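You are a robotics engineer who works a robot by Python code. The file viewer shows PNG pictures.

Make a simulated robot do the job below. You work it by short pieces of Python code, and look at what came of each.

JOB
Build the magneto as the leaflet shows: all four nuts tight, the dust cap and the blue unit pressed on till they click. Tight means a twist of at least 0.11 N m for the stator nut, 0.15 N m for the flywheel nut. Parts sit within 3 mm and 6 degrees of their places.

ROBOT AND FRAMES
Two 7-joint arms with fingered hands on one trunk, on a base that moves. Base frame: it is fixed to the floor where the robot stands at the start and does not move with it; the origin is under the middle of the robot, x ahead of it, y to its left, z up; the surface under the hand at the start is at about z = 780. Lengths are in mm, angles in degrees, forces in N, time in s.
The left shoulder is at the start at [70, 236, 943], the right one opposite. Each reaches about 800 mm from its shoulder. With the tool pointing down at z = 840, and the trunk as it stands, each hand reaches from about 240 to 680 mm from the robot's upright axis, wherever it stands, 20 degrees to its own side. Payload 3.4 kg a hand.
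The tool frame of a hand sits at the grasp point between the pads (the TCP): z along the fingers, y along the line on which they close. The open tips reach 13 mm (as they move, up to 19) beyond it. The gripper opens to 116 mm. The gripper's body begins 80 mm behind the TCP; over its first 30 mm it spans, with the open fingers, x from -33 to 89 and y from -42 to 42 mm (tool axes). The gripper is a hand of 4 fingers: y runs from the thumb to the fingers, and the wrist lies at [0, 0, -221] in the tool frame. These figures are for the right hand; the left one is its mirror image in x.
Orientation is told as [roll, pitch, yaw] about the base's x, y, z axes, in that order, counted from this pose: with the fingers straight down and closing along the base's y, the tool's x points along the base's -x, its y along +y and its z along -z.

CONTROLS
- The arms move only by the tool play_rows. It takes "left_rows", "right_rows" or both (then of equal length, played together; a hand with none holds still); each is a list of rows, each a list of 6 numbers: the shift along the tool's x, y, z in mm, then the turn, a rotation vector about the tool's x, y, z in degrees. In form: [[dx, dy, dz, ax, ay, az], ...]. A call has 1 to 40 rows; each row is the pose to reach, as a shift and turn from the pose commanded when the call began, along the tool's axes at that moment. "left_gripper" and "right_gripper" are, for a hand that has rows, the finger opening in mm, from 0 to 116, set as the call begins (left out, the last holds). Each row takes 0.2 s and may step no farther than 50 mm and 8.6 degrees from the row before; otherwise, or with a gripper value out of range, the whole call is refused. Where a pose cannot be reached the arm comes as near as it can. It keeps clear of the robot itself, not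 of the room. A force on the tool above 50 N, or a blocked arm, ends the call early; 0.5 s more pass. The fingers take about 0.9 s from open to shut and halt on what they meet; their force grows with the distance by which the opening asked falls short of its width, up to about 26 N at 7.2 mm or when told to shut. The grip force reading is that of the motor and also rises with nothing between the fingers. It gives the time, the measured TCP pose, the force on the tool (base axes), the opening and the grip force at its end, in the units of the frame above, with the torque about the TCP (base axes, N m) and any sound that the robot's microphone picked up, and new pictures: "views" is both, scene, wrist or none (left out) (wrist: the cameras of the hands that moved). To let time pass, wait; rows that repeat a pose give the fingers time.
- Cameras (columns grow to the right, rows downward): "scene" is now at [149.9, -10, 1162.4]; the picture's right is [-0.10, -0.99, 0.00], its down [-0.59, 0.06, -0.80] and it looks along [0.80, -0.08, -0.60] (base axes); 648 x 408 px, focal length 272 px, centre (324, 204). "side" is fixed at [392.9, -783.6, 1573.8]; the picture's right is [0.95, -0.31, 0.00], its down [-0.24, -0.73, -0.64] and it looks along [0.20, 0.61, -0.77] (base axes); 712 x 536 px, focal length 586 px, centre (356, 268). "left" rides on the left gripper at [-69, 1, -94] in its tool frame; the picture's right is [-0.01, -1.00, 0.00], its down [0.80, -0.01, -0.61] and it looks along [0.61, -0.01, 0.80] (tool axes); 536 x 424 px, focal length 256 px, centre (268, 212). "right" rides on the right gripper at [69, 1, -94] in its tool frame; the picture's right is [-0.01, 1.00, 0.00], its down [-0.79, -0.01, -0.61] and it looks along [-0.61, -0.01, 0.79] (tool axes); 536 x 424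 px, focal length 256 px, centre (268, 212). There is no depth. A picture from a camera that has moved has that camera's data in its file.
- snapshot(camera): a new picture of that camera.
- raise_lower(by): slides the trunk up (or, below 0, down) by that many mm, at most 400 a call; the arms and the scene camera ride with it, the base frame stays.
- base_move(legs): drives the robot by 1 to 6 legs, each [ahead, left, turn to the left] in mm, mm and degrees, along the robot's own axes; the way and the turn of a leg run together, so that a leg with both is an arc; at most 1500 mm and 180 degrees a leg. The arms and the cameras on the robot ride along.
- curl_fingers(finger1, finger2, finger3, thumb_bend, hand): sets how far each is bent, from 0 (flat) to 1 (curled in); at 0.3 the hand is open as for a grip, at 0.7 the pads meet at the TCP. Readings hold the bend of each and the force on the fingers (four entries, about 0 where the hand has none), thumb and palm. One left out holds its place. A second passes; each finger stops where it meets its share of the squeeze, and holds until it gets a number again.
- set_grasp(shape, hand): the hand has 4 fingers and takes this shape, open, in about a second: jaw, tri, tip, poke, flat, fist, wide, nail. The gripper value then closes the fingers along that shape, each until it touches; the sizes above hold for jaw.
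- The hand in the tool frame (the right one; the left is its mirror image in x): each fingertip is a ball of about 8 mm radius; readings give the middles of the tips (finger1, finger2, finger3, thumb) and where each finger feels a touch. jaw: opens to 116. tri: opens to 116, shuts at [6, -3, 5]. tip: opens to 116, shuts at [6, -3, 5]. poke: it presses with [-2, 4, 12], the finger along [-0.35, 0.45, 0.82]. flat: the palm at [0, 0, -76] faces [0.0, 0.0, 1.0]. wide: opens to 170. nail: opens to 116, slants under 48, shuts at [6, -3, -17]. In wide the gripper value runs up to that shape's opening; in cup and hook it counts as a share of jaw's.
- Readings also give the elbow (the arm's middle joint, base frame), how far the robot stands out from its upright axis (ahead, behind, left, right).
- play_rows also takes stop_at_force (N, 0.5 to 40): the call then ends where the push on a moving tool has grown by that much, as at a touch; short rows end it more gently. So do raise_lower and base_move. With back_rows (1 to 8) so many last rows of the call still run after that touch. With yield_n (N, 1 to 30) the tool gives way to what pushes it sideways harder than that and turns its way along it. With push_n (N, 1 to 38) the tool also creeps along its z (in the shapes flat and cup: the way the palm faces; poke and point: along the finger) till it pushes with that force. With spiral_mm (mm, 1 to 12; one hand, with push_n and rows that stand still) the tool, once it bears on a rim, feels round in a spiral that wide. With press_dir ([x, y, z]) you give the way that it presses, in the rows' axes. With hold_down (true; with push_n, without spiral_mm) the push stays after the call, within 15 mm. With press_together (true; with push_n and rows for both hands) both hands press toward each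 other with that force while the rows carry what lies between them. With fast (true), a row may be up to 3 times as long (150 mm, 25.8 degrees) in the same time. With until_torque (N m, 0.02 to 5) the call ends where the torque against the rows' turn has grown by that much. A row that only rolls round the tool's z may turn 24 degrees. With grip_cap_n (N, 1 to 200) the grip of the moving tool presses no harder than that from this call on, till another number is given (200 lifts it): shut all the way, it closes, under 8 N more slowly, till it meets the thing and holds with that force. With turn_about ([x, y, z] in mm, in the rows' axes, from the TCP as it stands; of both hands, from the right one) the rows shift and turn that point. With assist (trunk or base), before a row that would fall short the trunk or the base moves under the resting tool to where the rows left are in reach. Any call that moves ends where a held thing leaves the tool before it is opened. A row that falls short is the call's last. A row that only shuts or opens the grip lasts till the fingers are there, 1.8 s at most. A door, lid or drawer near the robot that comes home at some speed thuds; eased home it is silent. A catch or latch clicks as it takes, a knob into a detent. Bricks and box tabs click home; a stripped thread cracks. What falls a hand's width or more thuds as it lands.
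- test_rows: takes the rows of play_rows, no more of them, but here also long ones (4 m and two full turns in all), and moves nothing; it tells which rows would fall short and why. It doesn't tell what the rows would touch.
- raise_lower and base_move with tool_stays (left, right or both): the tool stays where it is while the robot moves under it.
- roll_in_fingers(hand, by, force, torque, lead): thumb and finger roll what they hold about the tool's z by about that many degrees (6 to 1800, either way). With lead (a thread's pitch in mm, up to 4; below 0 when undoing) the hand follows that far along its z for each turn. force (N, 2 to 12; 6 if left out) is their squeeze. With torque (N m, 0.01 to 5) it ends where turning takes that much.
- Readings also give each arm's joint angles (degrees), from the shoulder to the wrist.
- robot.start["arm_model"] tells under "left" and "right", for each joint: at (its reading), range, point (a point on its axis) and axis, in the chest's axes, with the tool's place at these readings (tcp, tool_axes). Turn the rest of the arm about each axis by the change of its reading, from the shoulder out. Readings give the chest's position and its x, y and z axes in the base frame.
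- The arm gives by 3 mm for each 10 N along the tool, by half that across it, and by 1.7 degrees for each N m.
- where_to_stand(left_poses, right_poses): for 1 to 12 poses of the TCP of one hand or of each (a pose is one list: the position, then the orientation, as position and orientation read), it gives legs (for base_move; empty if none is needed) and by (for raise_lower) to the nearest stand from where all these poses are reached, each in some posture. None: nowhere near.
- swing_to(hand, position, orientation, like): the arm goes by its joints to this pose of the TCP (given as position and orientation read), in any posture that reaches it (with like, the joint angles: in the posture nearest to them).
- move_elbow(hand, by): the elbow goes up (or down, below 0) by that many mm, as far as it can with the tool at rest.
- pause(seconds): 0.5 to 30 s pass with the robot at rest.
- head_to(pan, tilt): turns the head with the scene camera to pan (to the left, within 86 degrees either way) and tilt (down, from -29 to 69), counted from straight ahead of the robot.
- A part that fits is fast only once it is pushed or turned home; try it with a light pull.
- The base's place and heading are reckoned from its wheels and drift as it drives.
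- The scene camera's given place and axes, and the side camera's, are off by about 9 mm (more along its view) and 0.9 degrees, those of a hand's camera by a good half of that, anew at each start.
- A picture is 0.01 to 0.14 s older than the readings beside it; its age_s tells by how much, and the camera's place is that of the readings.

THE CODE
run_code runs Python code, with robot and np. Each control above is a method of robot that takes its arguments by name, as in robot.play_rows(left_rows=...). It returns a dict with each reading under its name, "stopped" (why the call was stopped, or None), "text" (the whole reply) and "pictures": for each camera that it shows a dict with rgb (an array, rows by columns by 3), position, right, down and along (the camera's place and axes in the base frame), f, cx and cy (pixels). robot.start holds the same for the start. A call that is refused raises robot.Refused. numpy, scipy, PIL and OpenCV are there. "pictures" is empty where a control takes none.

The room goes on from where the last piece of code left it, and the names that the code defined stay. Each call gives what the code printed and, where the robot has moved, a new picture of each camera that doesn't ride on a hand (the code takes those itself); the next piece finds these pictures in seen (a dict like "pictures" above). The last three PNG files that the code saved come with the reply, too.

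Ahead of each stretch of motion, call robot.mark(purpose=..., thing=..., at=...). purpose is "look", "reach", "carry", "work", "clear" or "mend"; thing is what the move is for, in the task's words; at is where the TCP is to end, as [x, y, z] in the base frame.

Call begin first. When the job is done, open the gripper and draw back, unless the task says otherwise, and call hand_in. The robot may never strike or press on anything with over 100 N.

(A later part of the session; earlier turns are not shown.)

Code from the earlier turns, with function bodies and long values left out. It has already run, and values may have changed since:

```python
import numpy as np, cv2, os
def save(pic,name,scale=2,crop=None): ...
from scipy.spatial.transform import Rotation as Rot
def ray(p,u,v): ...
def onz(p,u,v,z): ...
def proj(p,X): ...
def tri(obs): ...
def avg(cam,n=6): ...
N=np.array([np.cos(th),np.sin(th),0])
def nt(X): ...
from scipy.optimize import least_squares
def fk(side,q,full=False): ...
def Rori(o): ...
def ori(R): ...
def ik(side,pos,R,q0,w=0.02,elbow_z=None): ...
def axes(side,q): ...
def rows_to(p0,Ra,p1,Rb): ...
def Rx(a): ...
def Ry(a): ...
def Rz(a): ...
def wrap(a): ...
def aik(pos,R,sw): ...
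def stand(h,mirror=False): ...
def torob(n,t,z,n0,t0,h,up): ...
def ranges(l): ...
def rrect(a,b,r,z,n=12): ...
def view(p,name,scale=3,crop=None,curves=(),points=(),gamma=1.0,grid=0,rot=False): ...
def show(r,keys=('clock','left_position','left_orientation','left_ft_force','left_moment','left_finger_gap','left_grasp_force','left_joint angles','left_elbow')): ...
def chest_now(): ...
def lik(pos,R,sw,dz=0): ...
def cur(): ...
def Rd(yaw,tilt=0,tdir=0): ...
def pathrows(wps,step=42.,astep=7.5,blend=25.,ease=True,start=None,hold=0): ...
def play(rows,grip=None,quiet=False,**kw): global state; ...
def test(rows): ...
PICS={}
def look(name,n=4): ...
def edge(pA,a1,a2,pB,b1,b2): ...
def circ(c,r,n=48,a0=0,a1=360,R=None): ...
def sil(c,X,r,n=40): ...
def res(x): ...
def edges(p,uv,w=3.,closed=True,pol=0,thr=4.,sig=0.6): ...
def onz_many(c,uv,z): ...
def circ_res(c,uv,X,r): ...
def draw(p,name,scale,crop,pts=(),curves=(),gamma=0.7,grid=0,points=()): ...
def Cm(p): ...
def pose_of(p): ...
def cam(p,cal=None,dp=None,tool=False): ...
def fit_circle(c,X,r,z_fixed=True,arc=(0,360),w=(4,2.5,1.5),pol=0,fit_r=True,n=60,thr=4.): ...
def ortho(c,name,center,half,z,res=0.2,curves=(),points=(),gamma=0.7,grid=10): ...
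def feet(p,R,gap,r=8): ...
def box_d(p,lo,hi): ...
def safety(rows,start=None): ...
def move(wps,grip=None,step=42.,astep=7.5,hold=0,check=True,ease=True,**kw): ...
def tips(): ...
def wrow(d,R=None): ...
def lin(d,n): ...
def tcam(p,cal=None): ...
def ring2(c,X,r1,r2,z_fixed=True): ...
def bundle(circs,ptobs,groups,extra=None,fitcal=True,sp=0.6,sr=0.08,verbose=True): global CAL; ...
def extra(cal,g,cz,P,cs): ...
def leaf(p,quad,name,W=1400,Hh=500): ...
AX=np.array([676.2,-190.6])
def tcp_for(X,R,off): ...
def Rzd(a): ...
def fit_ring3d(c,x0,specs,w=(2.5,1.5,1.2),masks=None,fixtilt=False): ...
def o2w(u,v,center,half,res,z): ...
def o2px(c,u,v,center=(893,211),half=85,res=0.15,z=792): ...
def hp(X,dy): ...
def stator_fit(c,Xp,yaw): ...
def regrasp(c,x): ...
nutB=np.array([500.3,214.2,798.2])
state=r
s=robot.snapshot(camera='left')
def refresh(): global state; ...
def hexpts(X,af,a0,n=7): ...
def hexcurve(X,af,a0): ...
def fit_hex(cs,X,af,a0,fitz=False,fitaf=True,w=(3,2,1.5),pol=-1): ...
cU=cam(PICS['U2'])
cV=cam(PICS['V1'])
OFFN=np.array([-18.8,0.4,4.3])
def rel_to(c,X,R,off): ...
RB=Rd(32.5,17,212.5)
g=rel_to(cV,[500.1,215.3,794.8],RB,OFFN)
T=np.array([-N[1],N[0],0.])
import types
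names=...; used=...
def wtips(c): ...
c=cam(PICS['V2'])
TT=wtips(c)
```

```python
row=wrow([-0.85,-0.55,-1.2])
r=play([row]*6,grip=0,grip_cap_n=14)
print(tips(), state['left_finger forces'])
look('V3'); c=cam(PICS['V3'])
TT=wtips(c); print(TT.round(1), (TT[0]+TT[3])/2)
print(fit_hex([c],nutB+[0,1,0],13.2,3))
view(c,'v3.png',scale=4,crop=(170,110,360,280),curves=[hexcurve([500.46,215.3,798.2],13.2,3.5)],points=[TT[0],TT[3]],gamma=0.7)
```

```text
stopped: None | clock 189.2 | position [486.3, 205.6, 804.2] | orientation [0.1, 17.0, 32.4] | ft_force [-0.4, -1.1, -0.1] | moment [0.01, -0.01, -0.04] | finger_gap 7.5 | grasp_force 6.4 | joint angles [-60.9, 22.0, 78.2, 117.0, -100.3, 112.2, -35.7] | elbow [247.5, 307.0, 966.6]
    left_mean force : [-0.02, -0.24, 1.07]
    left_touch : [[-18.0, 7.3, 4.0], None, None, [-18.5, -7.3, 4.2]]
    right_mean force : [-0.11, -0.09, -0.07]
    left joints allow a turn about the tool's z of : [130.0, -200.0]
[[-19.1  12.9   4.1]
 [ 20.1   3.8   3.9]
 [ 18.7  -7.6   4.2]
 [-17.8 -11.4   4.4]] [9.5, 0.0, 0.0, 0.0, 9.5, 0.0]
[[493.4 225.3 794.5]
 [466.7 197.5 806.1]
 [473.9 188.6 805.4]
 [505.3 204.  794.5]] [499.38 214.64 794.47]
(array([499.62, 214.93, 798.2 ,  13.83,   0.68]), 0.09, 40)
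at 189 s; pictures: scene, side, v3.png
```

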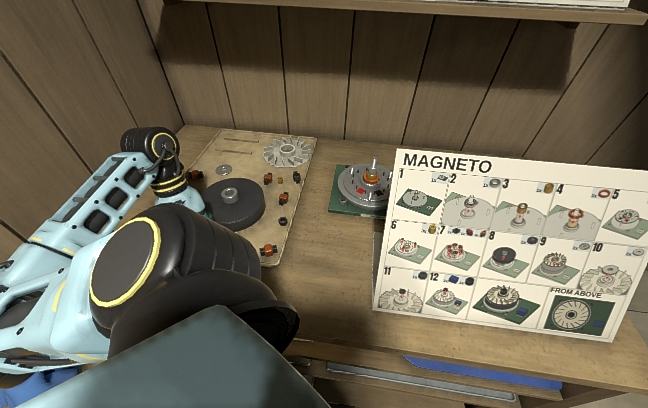

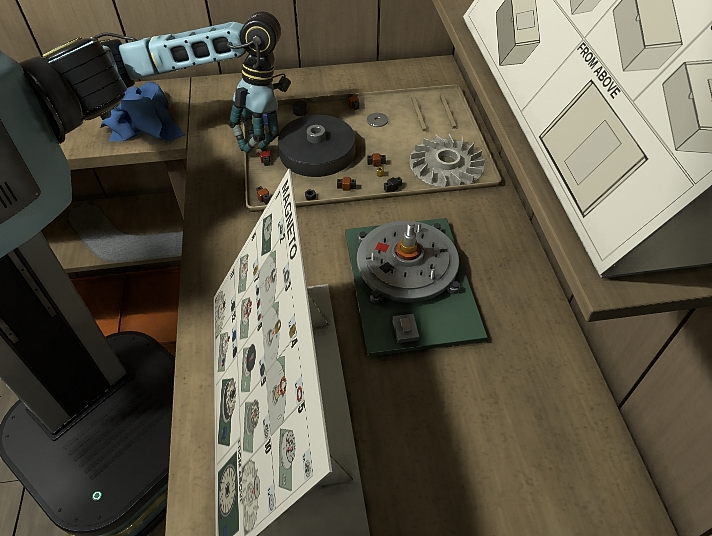

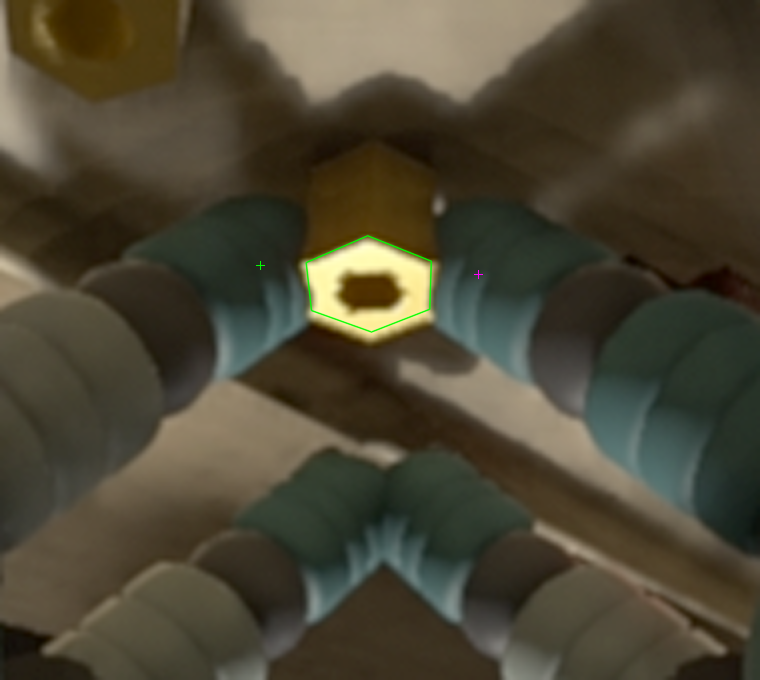

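```python
cV3=cam(PICS['V3'])
NUTH=14.7
nb=cV3['R'].T@(np.array([499.62,214.93,783.5])-cV3['tcp'])   # nut's bottom centre in the tool frame
print(nb)
sF=np.array([617.1,-180.7,835.5]);sL=np.array([715.0,-144.2,835.5]);sR=np.array([697.6,-247.8,835.5])
RF=Rd(-9.7,17,-9.7+180)
hov=tcp_for(sF+[0,0,9],RF,nb); print(hov)
p0,Ra=cur()
wps=[(p0+[0,0,25],Ra,14),(p0+[8,-25,62],Rd(28,17,208),30),(np.array([575,-90,892.]),Rd(0,17,180),42),(hov+[-4,14,16],RF,32),(hov,RF,12)]
rows=pathrows(wps); print(len(rows),safety(rows))
w=robot.test_rows(left_rows=rows); print(w['text'], w.keys())
for sw in range(-90,91,30):
    print(sw,[(np.round(q).tolist(),np.round(e).tolist()) for q,e in lik(hov,RF,sw)][:3])
```

```text
[-22.01   0.84  14.64]
[ 600.43 -178.7   864.93]
16 (61, 45)
every row is in reach
left fingertips at the last pose, as now bent (base frame): [[622.0, -168.0, 856.0], [585.0, -171.0, 868.0], [583.0, -181.0, 868.0], [617.0, -192.0, 857.0]] dict_keys(['stopped', 'text', 'every row is in reach', 'left fingertips at the last pose, as now bent (base frame)', 'pictures'])
-90 [([89.0, -13.0, 91.0, 77.0, 86.0, 105.0, -105.0], [359.0, -189.0, 1084.0])]
-60 []
-30 []
0 []
30 []
60 []
90 [([87.0, 68.0, -88.0, 77.0, -76.0, 98.0, -32.0], [521.0, 79.0, 1083.0])]
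at 189 s; pictures: scene, side
```

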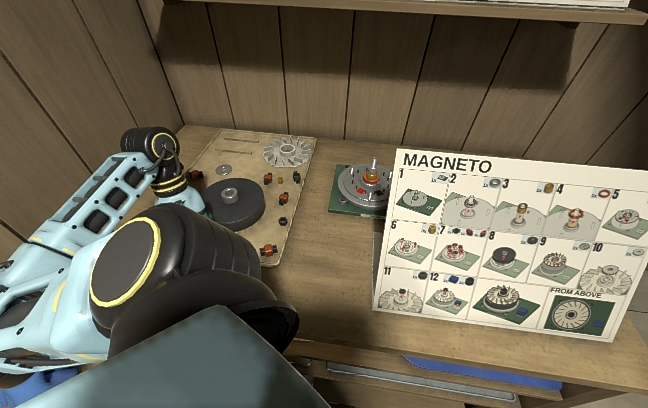

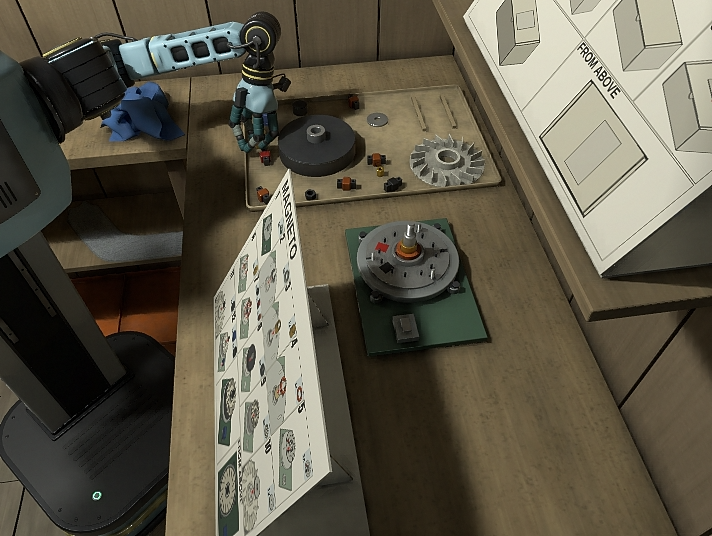

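```python
robot.mark(purpose='carry',thing='brass stator nut',at=[float(v) for v in hov-[0,0,20]])
r=play(rows+[rows[-1]])
print(tips(), state['left_finger forces'])
look('V4'); c=cam(PICS['V4'])
nbw=c['tcp']+c['R']@nb; print(nbw)
view(c,'v4.png',scale=5,crop=(180,90,350,270),curves=[hexcurve(nbw+[0,0,NUTH],13.2,-9.7+30),circ(sF,2.2),circ(sF-[0,0,19.3],3),hexcurve(nbw,13.2,-9.7+30)],gamma=0.7)
view(c,'v4b.png',scale=2,gamma=0.7)
```

```text
stopped: None | clock 193.2 | position [604.3, -177.8, 867.8] | orientation [-0.2, 17.1, -9.5] | ft_force [0.1, 0.9, -0.2] | moment [-0.02, 0.01, 0.0] | finger_gap 5.8 | grasp_force 6.7 | joint angles [-53.9, 119.3, 35.4, 77.6, -53.9, 83.1, -38.4] | elbow [514.3, 65.1, 1156.5]
    left_touch : [[-19.0, 6.6, 5.1], None, None, [-17.8, -7.2, 4.0]]
    left joints allow a turn about the tool's z of : [130.0, -230.0]
[[-18.5  12.9   5.1]
 [ 19.3   4.6   4.8]
 [ 18.7  -7.6   4.2]
 [-18.2 -12.8   4. ]] [6.0, 0.1, 0.0, 0.1, 6.0, 0.1]
[ 620.84 -180.05  846.25]
at 193 s; pictures: scene, side, v4.png, v4b.png
```

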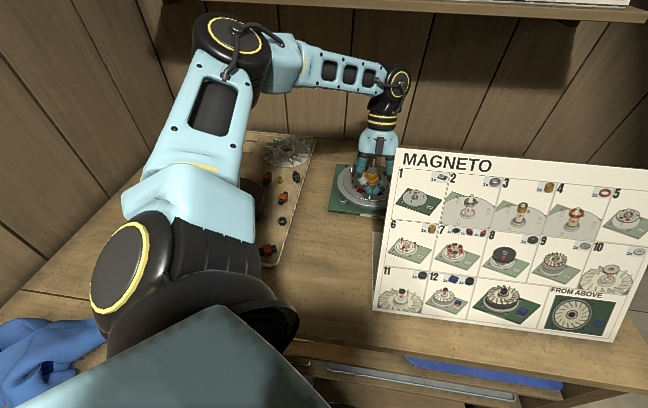

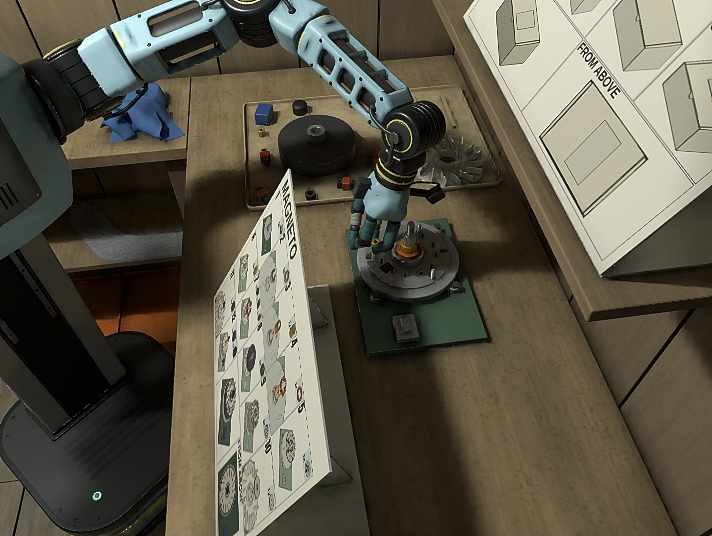

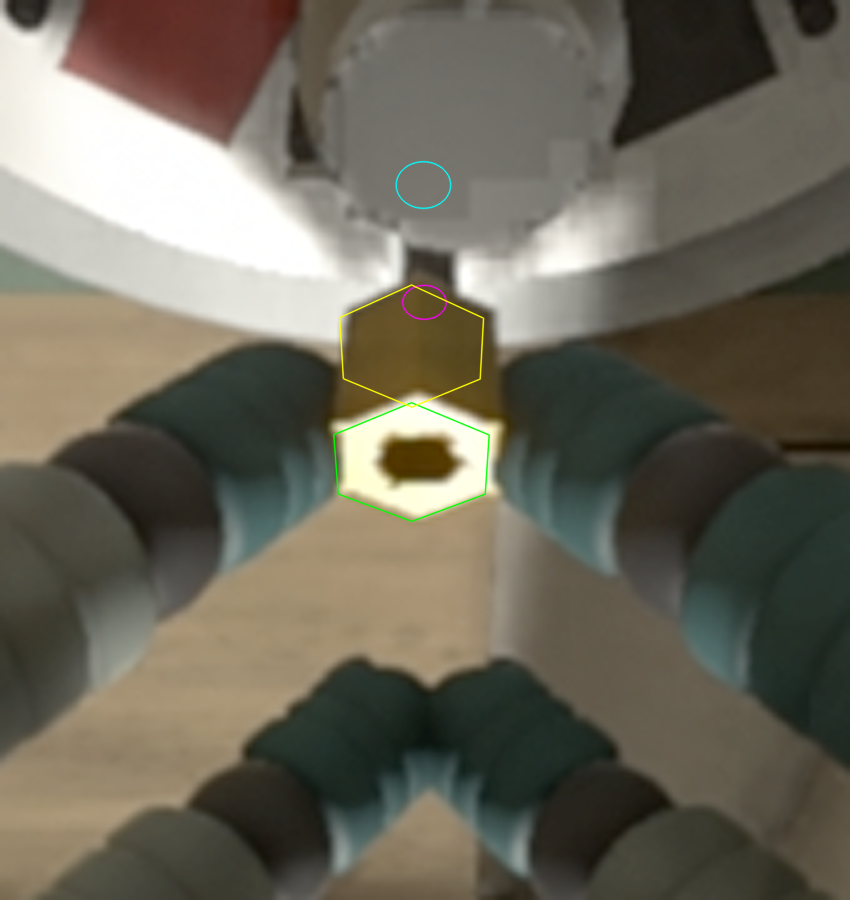

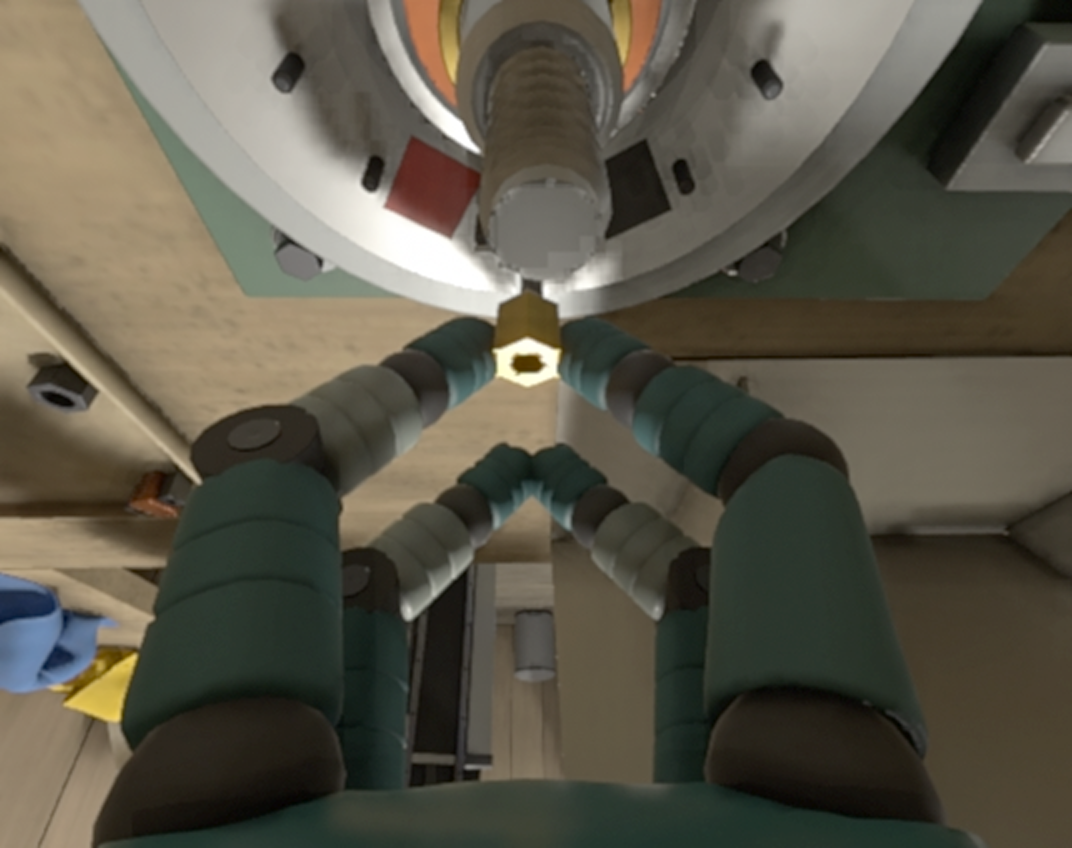

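```python
print(AX)
c=cam(PICS['V4'])
A3=lambda z:np.array([AX[0],AX[1],z])
pinaz=[140.3+60*k+s_ for k in range(6) for s_ in (-16.6,16.6)]
pins=np.array([A3(825.5)+47.5*np.array([np.cos(np.radians(a)),np.sin(np.radians(a)),0]) for a in pinaz])
cur_=[circ(A3(816.2),71.2,120),circ(A3(896.5),6),circ(A3(871),9.9),circ(A3(836),20),circ(A3(829),26.8)]+[circ(p_,1.7,16) for p_ in pins]
view(c,'v4c.png',scale=4,crop=(80,0,440,200),curves=cur_,gamma=0.8)
for X_,r_0,arc in ((A3(816.2),71.2,(105,155)),(A3(816.2),71.2,(185,235)),(A3(896.5),6,(0,360))):
    o=fit_circle(c,X_,r_0,arc=arc,fit_r=(r_0<10),w=(5,3,2));print(o[0].round(2),round(o[1],2),len(o[2]),round(o[3],2))
```

```text
[ 676.2 -190.6]
[ 673.67 -189.77  816.2 ] 71.2 60 0.17
[ 673.66 -191.26  816.2 ] 71.2 60 0.17
[ 676.19 -190.54  896.5 ] 6.23 25 0.39
at 193 s; pictures: v4c.png
```

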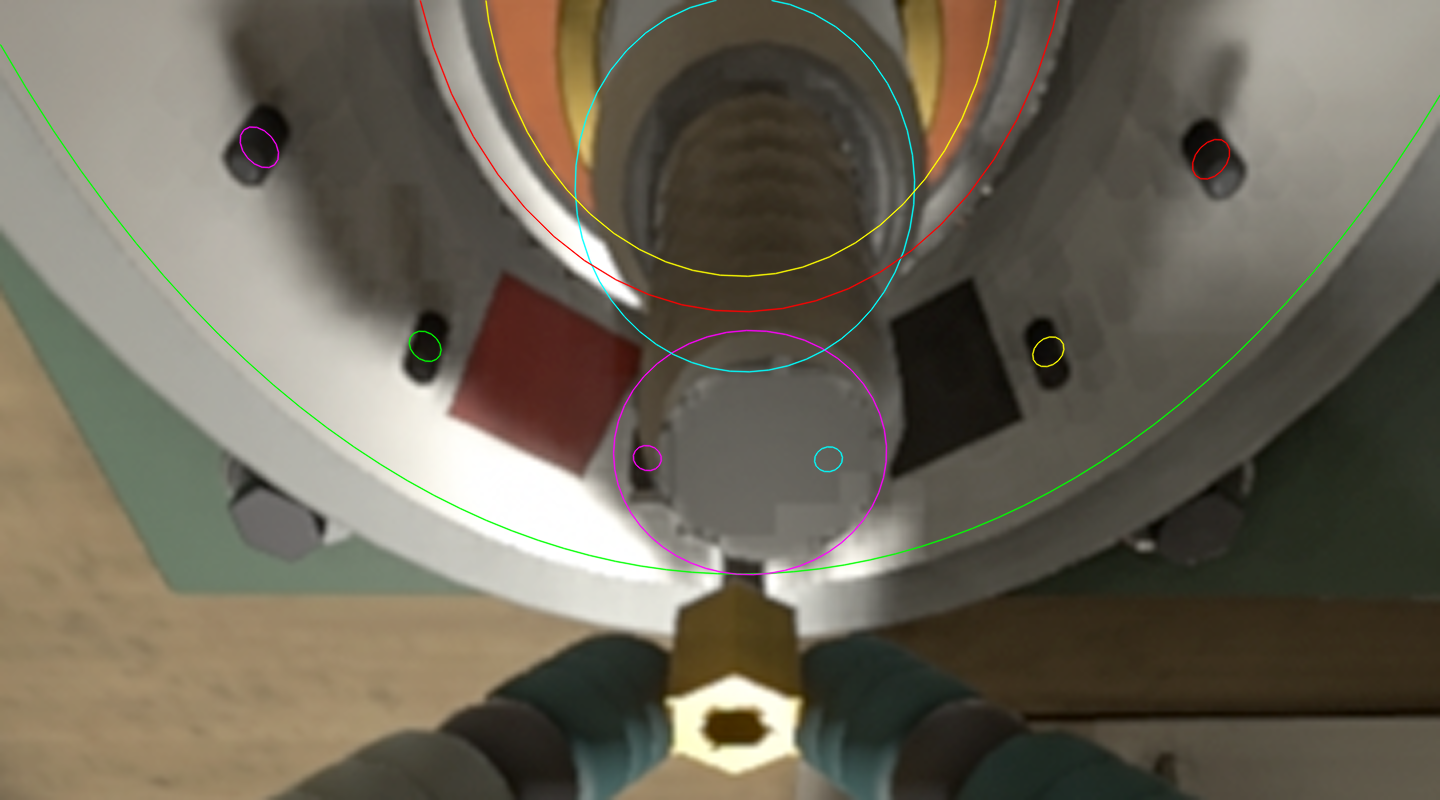

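```python
from scipy import ndimage as ndi
def blob(c,X,rad=9,frac=0.5,dark=True):
    """centroid of the dark blob near the image of X"""
    u,v=proj(c,X);im=c['rgb'].astype(float).mean(2)
    u0,v0=int(u),int(v)
    if not(rad+1<u0<im.shape[1]-rad-2 and rad+1<v0<im.shape[0]-rad-2): return None
    w=im[v0-rad:v0+rad+1,u0-rad:u0+rad+1]
    w=ndi.zoom(w,4,order=3,grid_mode=True,mode='nearest')
    lo=np.percentile(w,1);hi=np.percentile(w,65)
    if hi<1.6*lo+6: return None
    m=w<lo+frac*(hi-lo);lab,n=ndi.label(m)
    best=None
    for i in range(1,n+1):
        yy,xx=np.nonzero(lab==i)
        if len(yy)<60 or yy.min()==0 or xx.min()==0 or yy.max()==w.shape[0]-1 or xx.max()==w.shape[1]-1: continue
        q=np.array([u0-rad+(xx.mean()+.5)/4,v0-rad+(yy.mean()+.5)/4]);d=np.hypot(*(q-[u,v]))
        if best is None or d<best[0]: best=(d,q,len(yy)/16)
    return None if best is None else best[1]
PINM=pins.copy();PINM[:,2]=820.9
c14=cam(PICS['ST14'])
obs14=[blob(c14,p_,7) for p_ in PINM]
for p_,q in zip(PINM,obs14):
    if q is not None:
        X_=onz(c14,q[0],q[1],820.9);d=X_-A3(820.9);print(p_.round(1),X_.round(1),round(np.hypot(*d[:2]),1),round(np.degrees(np.arctan2(d[1],d[0]))%360,1))
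    else: print(p_.round(1),None)
view(c14,'st14.png',scale=4,crop=(130,30,410,300),curves=[circ(A3(816.2),71.2,120)]+[circ(p_,1.7,16) for p_ in pins]+[circ(s_,2.2,16) for s_ in (sF,sL,sR)],gamma=0.8)
o=fit_circle(c14,A3(816.2),71.2);print(o[0],o[1],len(o[2]),o[3])
```

```text
[ 649.8 -151.1  820.9] [ 649.4 -150.   820.9] 48.7 123.4
[ 632.5 -172.   820.9] [ 631.8 -170.9  820.9] 48.6 156.0
[ 628.8 -193.7  820.9] [ 628.  -193.8  820.9] 48.3 183.8
[ 638.2 -219.1  820.9] [ 638.  -218.9  820.9] 47.6 216.6
[ 655.2 -233.2  820.9] [ 655.1 -233.7  820.9] 48.0 243.9
[ 681.9 -237.8  820.9] [ 684.  -238.6  820.9] 48.6 279.3
[ 702.6 -230.1  820.9] None
[ 719.9 -209.2  820.9] [ 720.7 -209.1  820.9] 48.2 337.5
[ 723.6 -187.5  820.9] None
[ 714.2 -162.1  820.9] None
[ 697.2 -148.   820.9] [ 699.3 -147.3  820.9] 49.1 62.0
[ 670.5 -143.4  820.9] [ 671.1 -142.1  820.9] 48.7 96.0
[ 676.12 -190.31  816.2 ] 71.25211084210589 45 0.37139947842082865
at 193 s; pictures: st14.png
```

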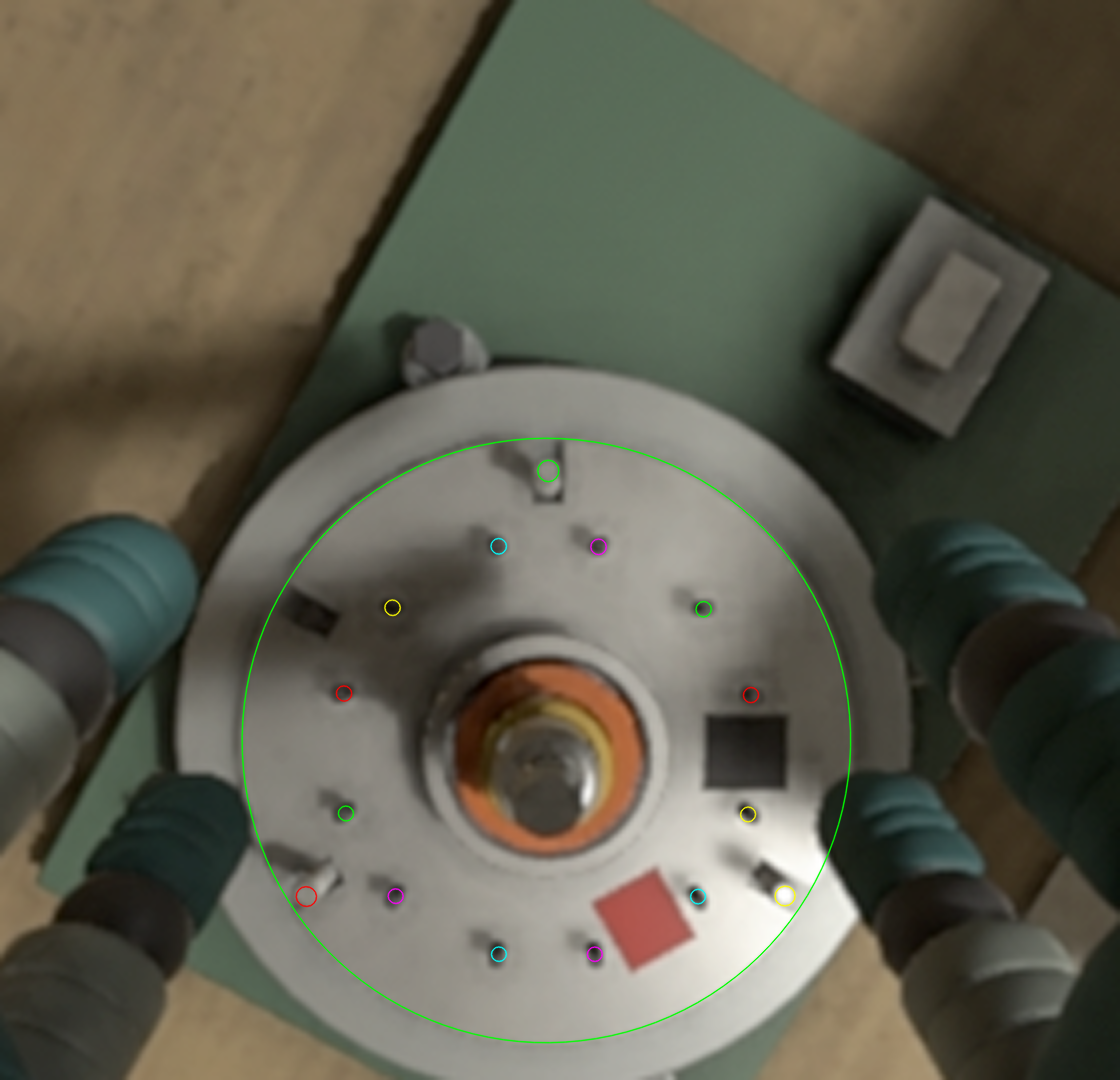

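```python
from scipy.spatial import ConvexHull
def shiftcam(c,d):
    c2=dict(c);c2['position']=c['position']+np.array(d[:3]);c2['tcp']=c['tcp']+np.array(d[:3])
    if len(d)>3:
        Rr=Rot.from_rotvec(np.radians(d[3:6])).as_matrix()
        for k in('right','down','along'): c2[k]=Rr@c[k]
        c2['R']=Rr@c['R'];c2['position']=c2['tcp']+Rr@(c['position']-c['tcp'])
    return c2
def cyl_hull(c,xy,z0,z1,r,n=20):
    uv=np.vstack([proj(c,circ([xy[0],xy[1],z0],r,n)),proj(c,circ([xy[0],xy[1],z1],r,n))]);h=ConvexHull(uv);return uv[h.vertices],h.equations
def resample(poly,n):
    q=np.vstack([poly,poly[:1]]);s=np.r_[0,np.cumsum(np.linalg.norm(np.diff(q,axis=0),axis=1))];t=np.linspace(0,s[-1],n,endpoint=False)
    return np.stack([np.interp(t,s,q[:,0]),np.interp(t,s,q[:,1])],1)
def hull_res(eq,e): return (e@eq[:,:2].T+eq[:,2]).max(1)
SM=dict(top=825.5,rp=48.0,half=16.6,az=140.3,r=1.7)
def pin_xy(i,m=None):
    m=m or SM;a=np.radians(m['az']+60*(i//2)+(-1 if i%2==0 else 1)*m['half']);return np.array([AX[0]+m['rp']*np.cos(a),AX[1]+m['rp']*np.sin(a)])
def reg_obs(c,d,m,pinids,arcs,w):
    c2=shiftcam(c,d);E=[]
    for i in pinids:
        poly,eq=cyl_hull(c2,pin_xy(i,m),816.2,m['top'],m['r']);e,ok=edges(c2,resample(poly,24),min(w,2.5),pol=1,thr=5);E.append((i,e[ok]))
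    A=[]
    for arc in arcs:
        e,ok=edges(c2,proj(c2,circ(A3(816.2),71.2,24,*arc)),w,closed=False,thr=4);A.append(e[ok])
    return E,(np.vstack(A) if A else np.zeros((0,2)))
def reg_res(c,d,m,E,A):
    c2=shiftcam(c,d);res=[hull_res(cyl_hull(c2,pin_xy(i,m),816.2,m['top'],m['r'])[1],e) for i,e in E if len(e)]
    if len(A): res.append(circ_res(c2,A,A3(816.2),71.2))
    return np.concatenate(res)
sets=[(cam(PICS['V4']),[11,0,3,4],[(105,155),(185,235)],np.array([2.5,0,0.])),(c14,[0,1,2,3,4,5,6,7,8,9,10,11],[(60,120),(200,280),(300,340)],np.zeros(3))]
keys=['top','rp','half','az','r'];y=np.r_[[SM[k] for k in keys],np.concatenate([s_[3] for s_ in sets])]
for w_ in (3,2,1.5,1.5):
    m=dict(zip(keys,y[:5]));OB=[reg_obs(s_[0],y[5+3*i:8+3*i],m,s_[1],s_[2],w_) for i,s_ in enumerate(sets)]
    def f(y):
        m=dict(zip(keys,y[:5]));return np.concatenate([reg_res(s_[0],y[5+3*i:8+3*i],m,*OB[i]) for i,s_ in enumerate(sets)])
    so=least_squares(f,y,loss='cauchy',f_scale=0.35,diff_step=None,x_scale=1.);y=so.x;print(y.round(2),np.median(np.abs(so.fun)).round(2),len(so.fun))
m=dict(zip(keys,y[:5]));c=shiftcam(sets[0][0],y[5:8])
view(c,'v4c.png',scale=4,crop=(80,0,440,200),curves=[circ(A3(816.2),71.2,120),circ(A3(896.5),6),circ(A3(871),9.9),circ(A3(836),20),circ(A3(829),26.8),circ(sF,2.2)]+[circ([*pin_xy(i,m),z_],m['r'],16) for i in range(12) for z_ in (816.2,m['top'])],gamma=0.8)
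```

```text
[825.38  48.48  16.38 140.2    1.71   0.92   0.05  -2.09  -0.04  -0.42  -0.64] 0.13 441
[825.38  48.54  16.36 140.19   1.77   0.62   0.01  -2.37  -0.04  -0.41  -0.36] 0.18 488
[825.4   48.54  16.35 140.18   1.77   0.6    0.01  -2.38  -0.04  -0.42  -0.36] 0.19 492
[825.4   48.54  16.35 140.18   1.77   0.6    0.01  -2.38  -0.04  -0.41  -0.35] 0.2 492
at 193 s; pictures: v4c.png
```

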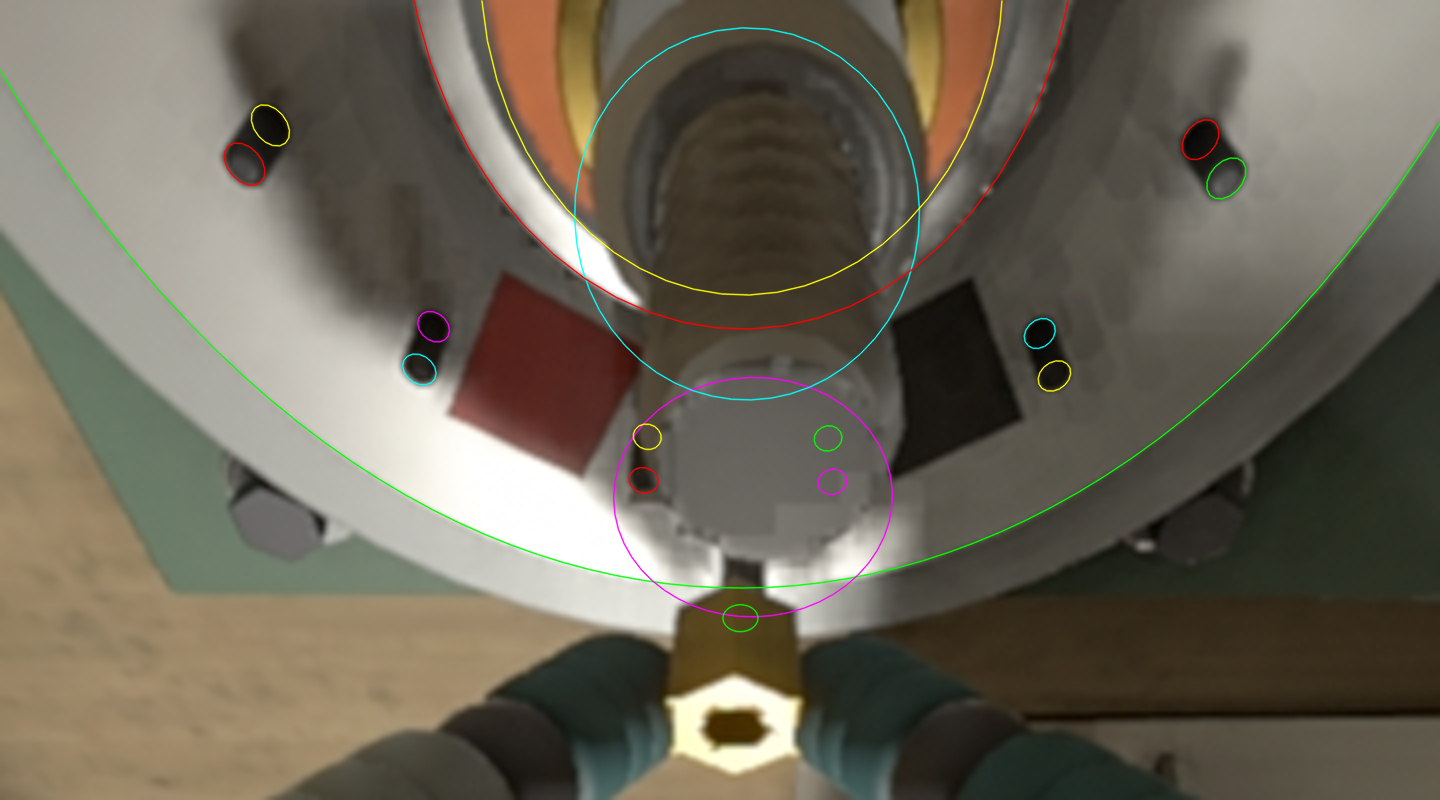

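```python
SM.update(m)
sF=np.array([617.05,-181.15,835.3]);sL=np.array([715.0,-144.6,835.3]);sR=np.array([697.6,-248.2,835.3])
def register(c,pinids,arcs,d0=(0,0,0),ws=(3,2,1.5)):
    d=np.array(d0,float)
    for w_ in ws:
        E,A=reg_obs(c,d,SM,pinids,arcs,w_)
        so=least_squares(lambda d:reg_res(c,d,SM,E,A),d,loss='cauchy',f_scale=0.35);d=so.x
    print('reg',d.round(2),'med',np.median(np.abs(so.fun)).round(2),'n',[len(e) for i,e in E],len(A))
    return shiftcam(c,d),d
def model_curves(): return [circ(A3(816.2),71.2,120)]+[circ([*pin_xy(i),z_],SM['r'],16) for i in range(12) for z_ in (816.2,SM['top'])]
c4=shiftcam(cam(PICS['V4']),[0.6,0,-2.38])
nb=c4['R'].T@(np.array([621.55,-180.63,843.85])-c4['tcp']);print(nb)
row=wrow([-4.5,-0.5,-5.8])
r=play([[v*0.6 for v in row],row,row])
look('V5');c,d=register(cam(PICS['V5']),[0,3,4,11],[(105,155),(185,235)],(0.6,0,-2.4))
nbw=c['tcp']+c['R']@nb;print(nbw,sF,state['left_finger forces'])
view(c,'v5.png',scale=4,crop=(80,20,440,240),curves=[hexcurve(nbw,13.2,20.3),circ(sF,2.2),circ(nbw,3.4)]+model_curves(),gamma=0.8)
```

```text
[-22.21   0.29  14.59]
stopped: None | clock 193.9 | position [599.6, -178.3, 859.9] | orientation [-0.1, 17.1, -9.4] | ft_force [0.1, 0.7, -0.3] | moment [-0.01, 0.0, -0.01] | finger_gap 6.1 | grasp_force 6.6 | joint angles [-54.2, 119.2, 35.2, 78.7, -54.1, 82.1, -37.7] | elbow [514.8, 66.0, 1155.2]
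    left_touch : [[-18.9, 6.7, 4.5], None, None, [-17.7, -6.6, 4.5]]
    left joints allow a turn about the tool's z of : [130.0, -230.0]
reg [ 0.28 -0.83 -1.2 ] med 0.2 n [24, 24, 24, 24] 48
[ 616.97 -181.62  838.12] [ 617.05 -181.15  835.3 ] [6.0, 0.0, 0.0, 0.0, 6.1, 0.0]
at 194 s; pictures: scene, side, v5.png
```

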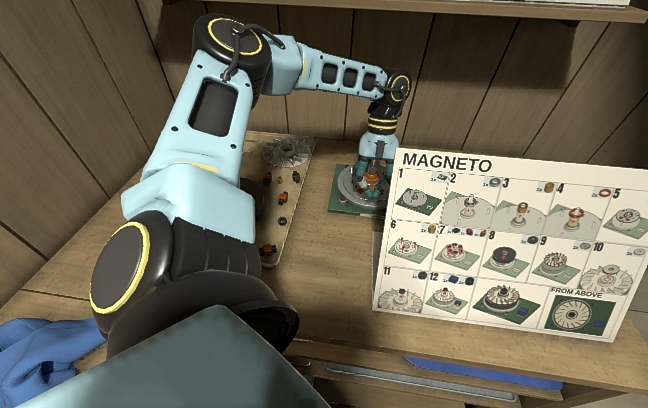

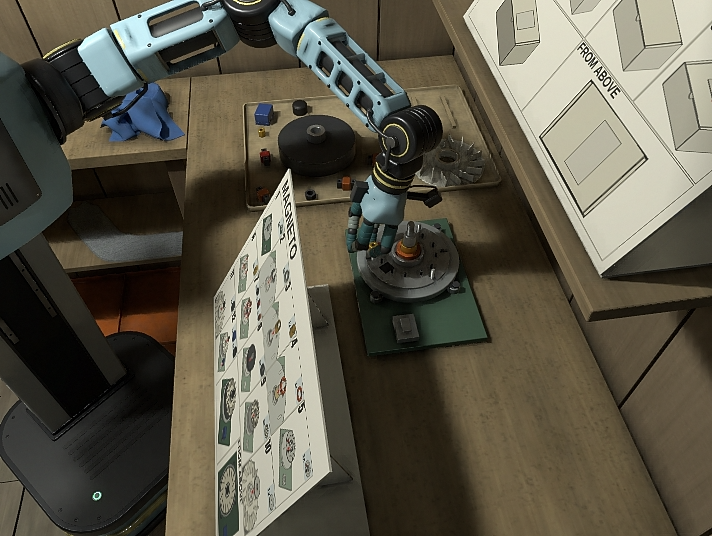

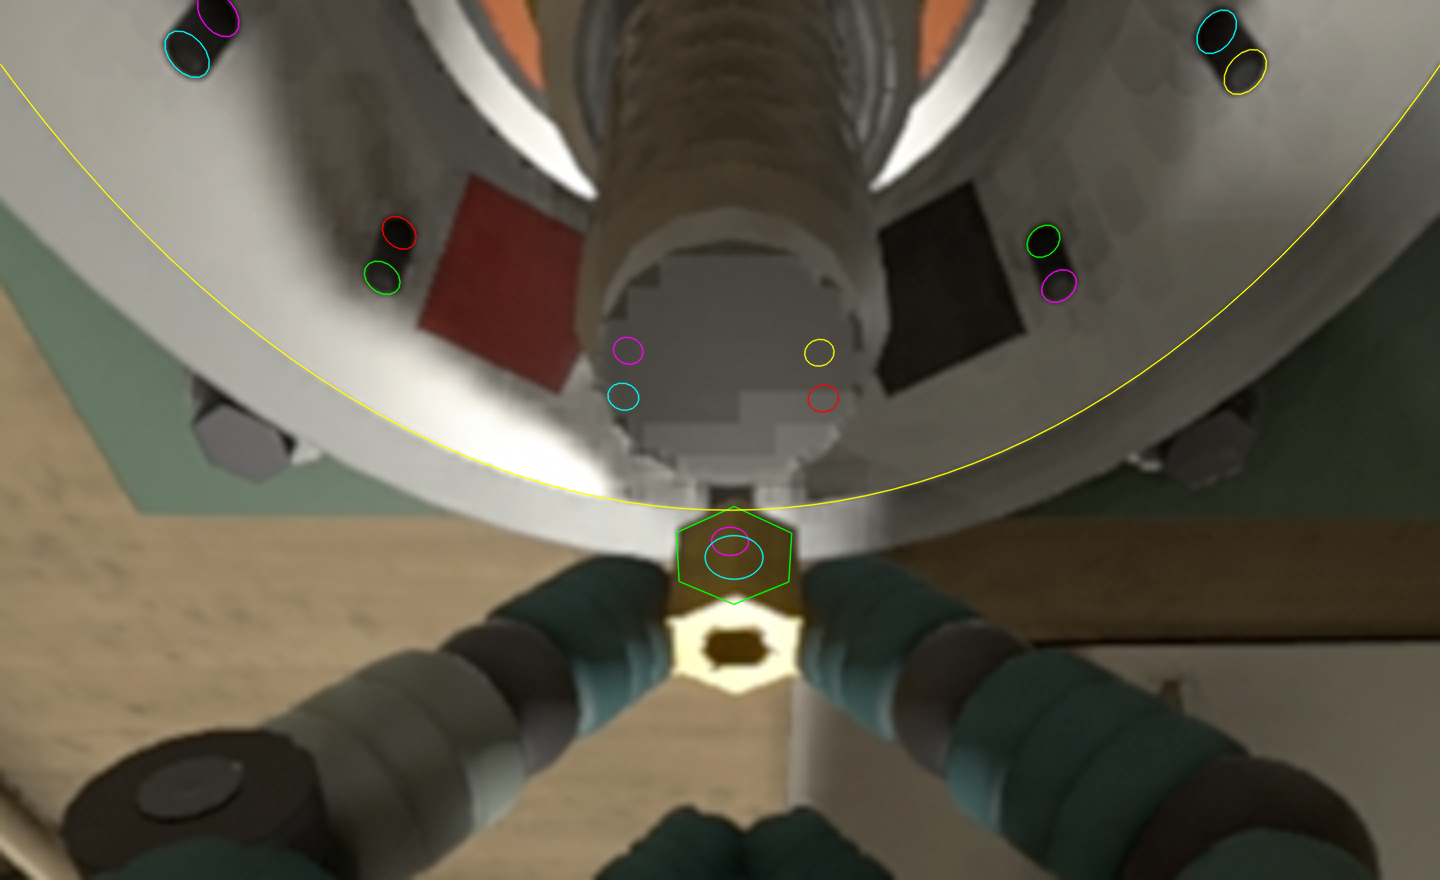

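```python
rows=[wrow([0.1,0.35,-1.5*k]) for k in range(1,12)]
r=play(rows,stop_at_force=3)
print(tips(),state['left_finger forces'])
look('V6');c,d=register(cam(PICS['V6']),[0,3],[(115,155),(185,225)],d)
nbw=c['tcp']+c['R']@nb;print(nbw,sF)
view(c,'v6.png',scale=4,crop=(80,20,440,240),curves=[hexcurve(nbw,13.2,20.3),circ(sF,2.2),hexcurve(nbw+[0,0,NUTH],13.2,20.3)]+model_curves(),gamma=0.8)
```

```text
stopped: None | clock 196.8 | position [599.9, -177.3, 842.5] | orientation [-0.1, 17.1, -9.5] | ft_force [-1.4, 0.8, -0.7] | moment [0.01, 0.04, 0.03] | finger_gap 6.2 | grasp_force 6.2 | joint angles [-54.3, 121.5, 30.1, 78.2, -50.7, 77.8, -40.0] | elbow [514.3, 57.6, 1162.2]
    left_touch : [[-18.3, 6.6, 5.3], None, None, [-18.1, -7.1, 4.4]]
    left joints allow a turn about the tool's z of : [130.0, -230.0]
[[-19.   12.6   5. ]
 [ 19.3   4.6   4.8]
 [ 18.7  -7.6   4.2]
 [-18.2 -12.8   4. ]] [6.3, 0.1, 0.0, 0.1, 5.7, 0.1]
reg [ 0.48 -1.45 -1.16] med 0.11 n [24, 24] 35
[ 617.54 -181.06  821.  ] [ 617.05 -181.15  835.3 ]
at 197 s; pictures: scene, side, v6.png
```

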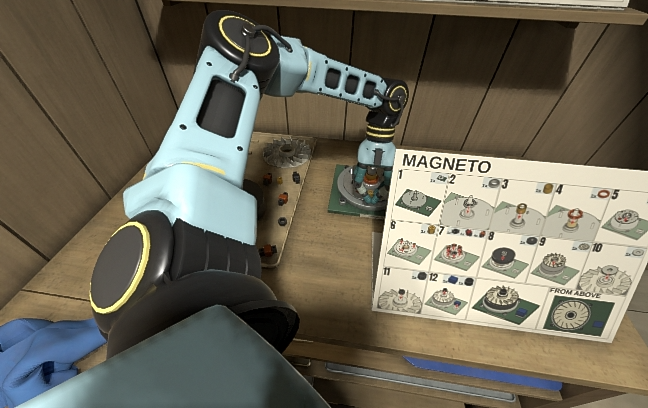

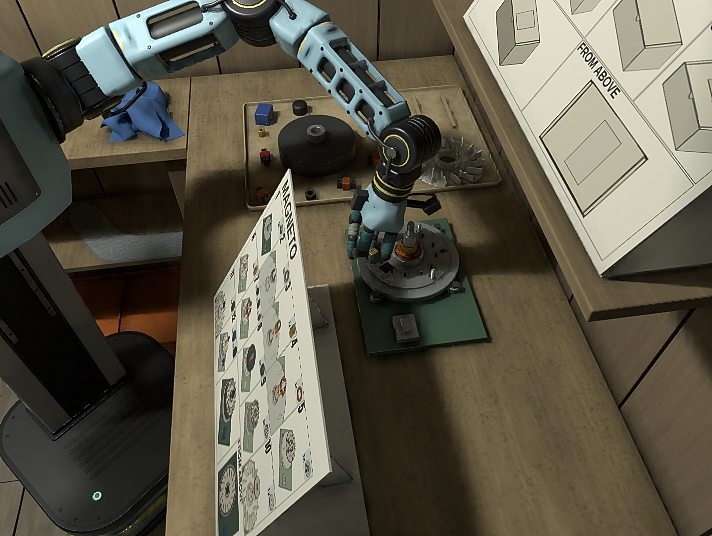

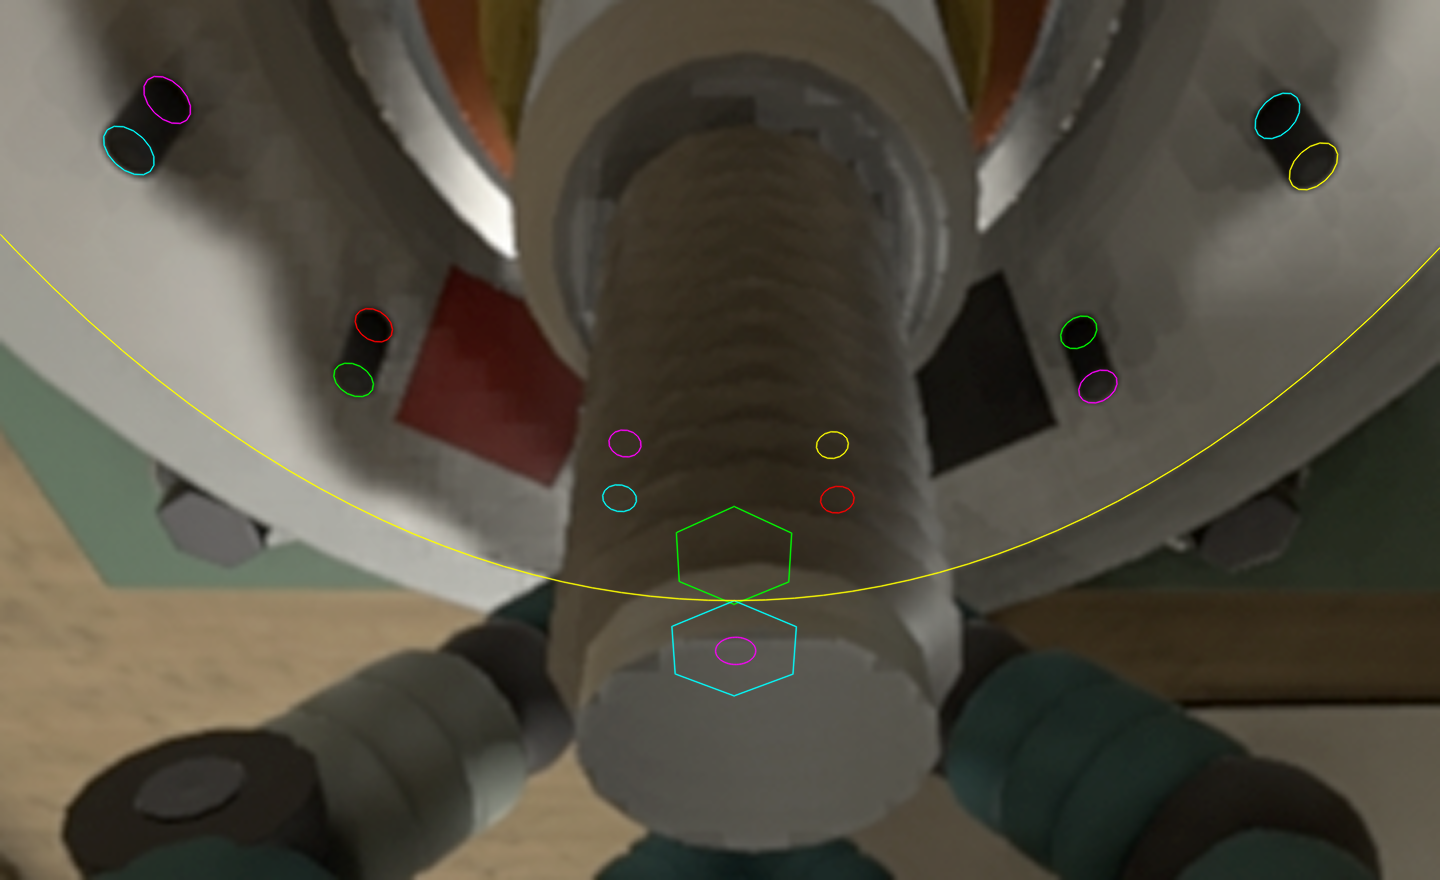

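```python
rows=[wrow([-0.3,0.0,-1.0*k]) for k in range(1,7)]
r=play(rows,stop_at_force=3)
print(tips(),state['left_finger forces'])
look('V7');c,d=register(cam(PICS['V7']),[0,3],[(115,155),(185,225)],d)
nbw=c['tcp']+c['R']@nb;print(nbw,sF,c['position'])
s=avg('side',4);view(s,'side.png',scale=6,crop=(330,170,480,320))
```

```text
stopped: stopped in row 4 (left hand): the force on the tool changed by as much as was asked; the commanded pose now lies on the row's line, as far along as the tool got | clock 198.1 | position [599.5, -177.3, 842.1] | orientation [-0.3, 17.0, -9.5] | ft_force [-0.6, -1.3, 0.0] | moment [0.01, 0.0, -0.05] | finger_gap 6.1 | grasp_force 8.2 | joint angles [-54.1, 121.4, 29.9, 78.6, -50.9, 77.6, -39.9] | elbow [514.0, 59.1, 1163.5]
    left_touch : [[-18.8, 7.4, 4.3], None, None, [-17.6, -6.8, 3.1]]
    left joints allow a turn about the tool's z of : [130.0, -230.0]
    stopped in row 4 (left hand) : the force on the tool changed by as much as was asked; the commanded pose now lies on the row's line, as far along as the tool got
[[-19.3  11.9   4.2]
 [ 18.5   4.2   4.2]
 [ 18.7  -7.6   4.2]
 [-18.2 -12.8   4. ]] [7.6, 0.0, 0.0, 0.0, 8.8, 0.0]
reg [ 0.44 -1.4  -1.16] med 0.11 n [24, 24] 32
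[ 617.12 -181.14  820.6 ] [ 617.05 -181.15  835.3 ] [ 698.77 -194.76  911.11]
at 198 s; pictures: scene, side, side.png
```

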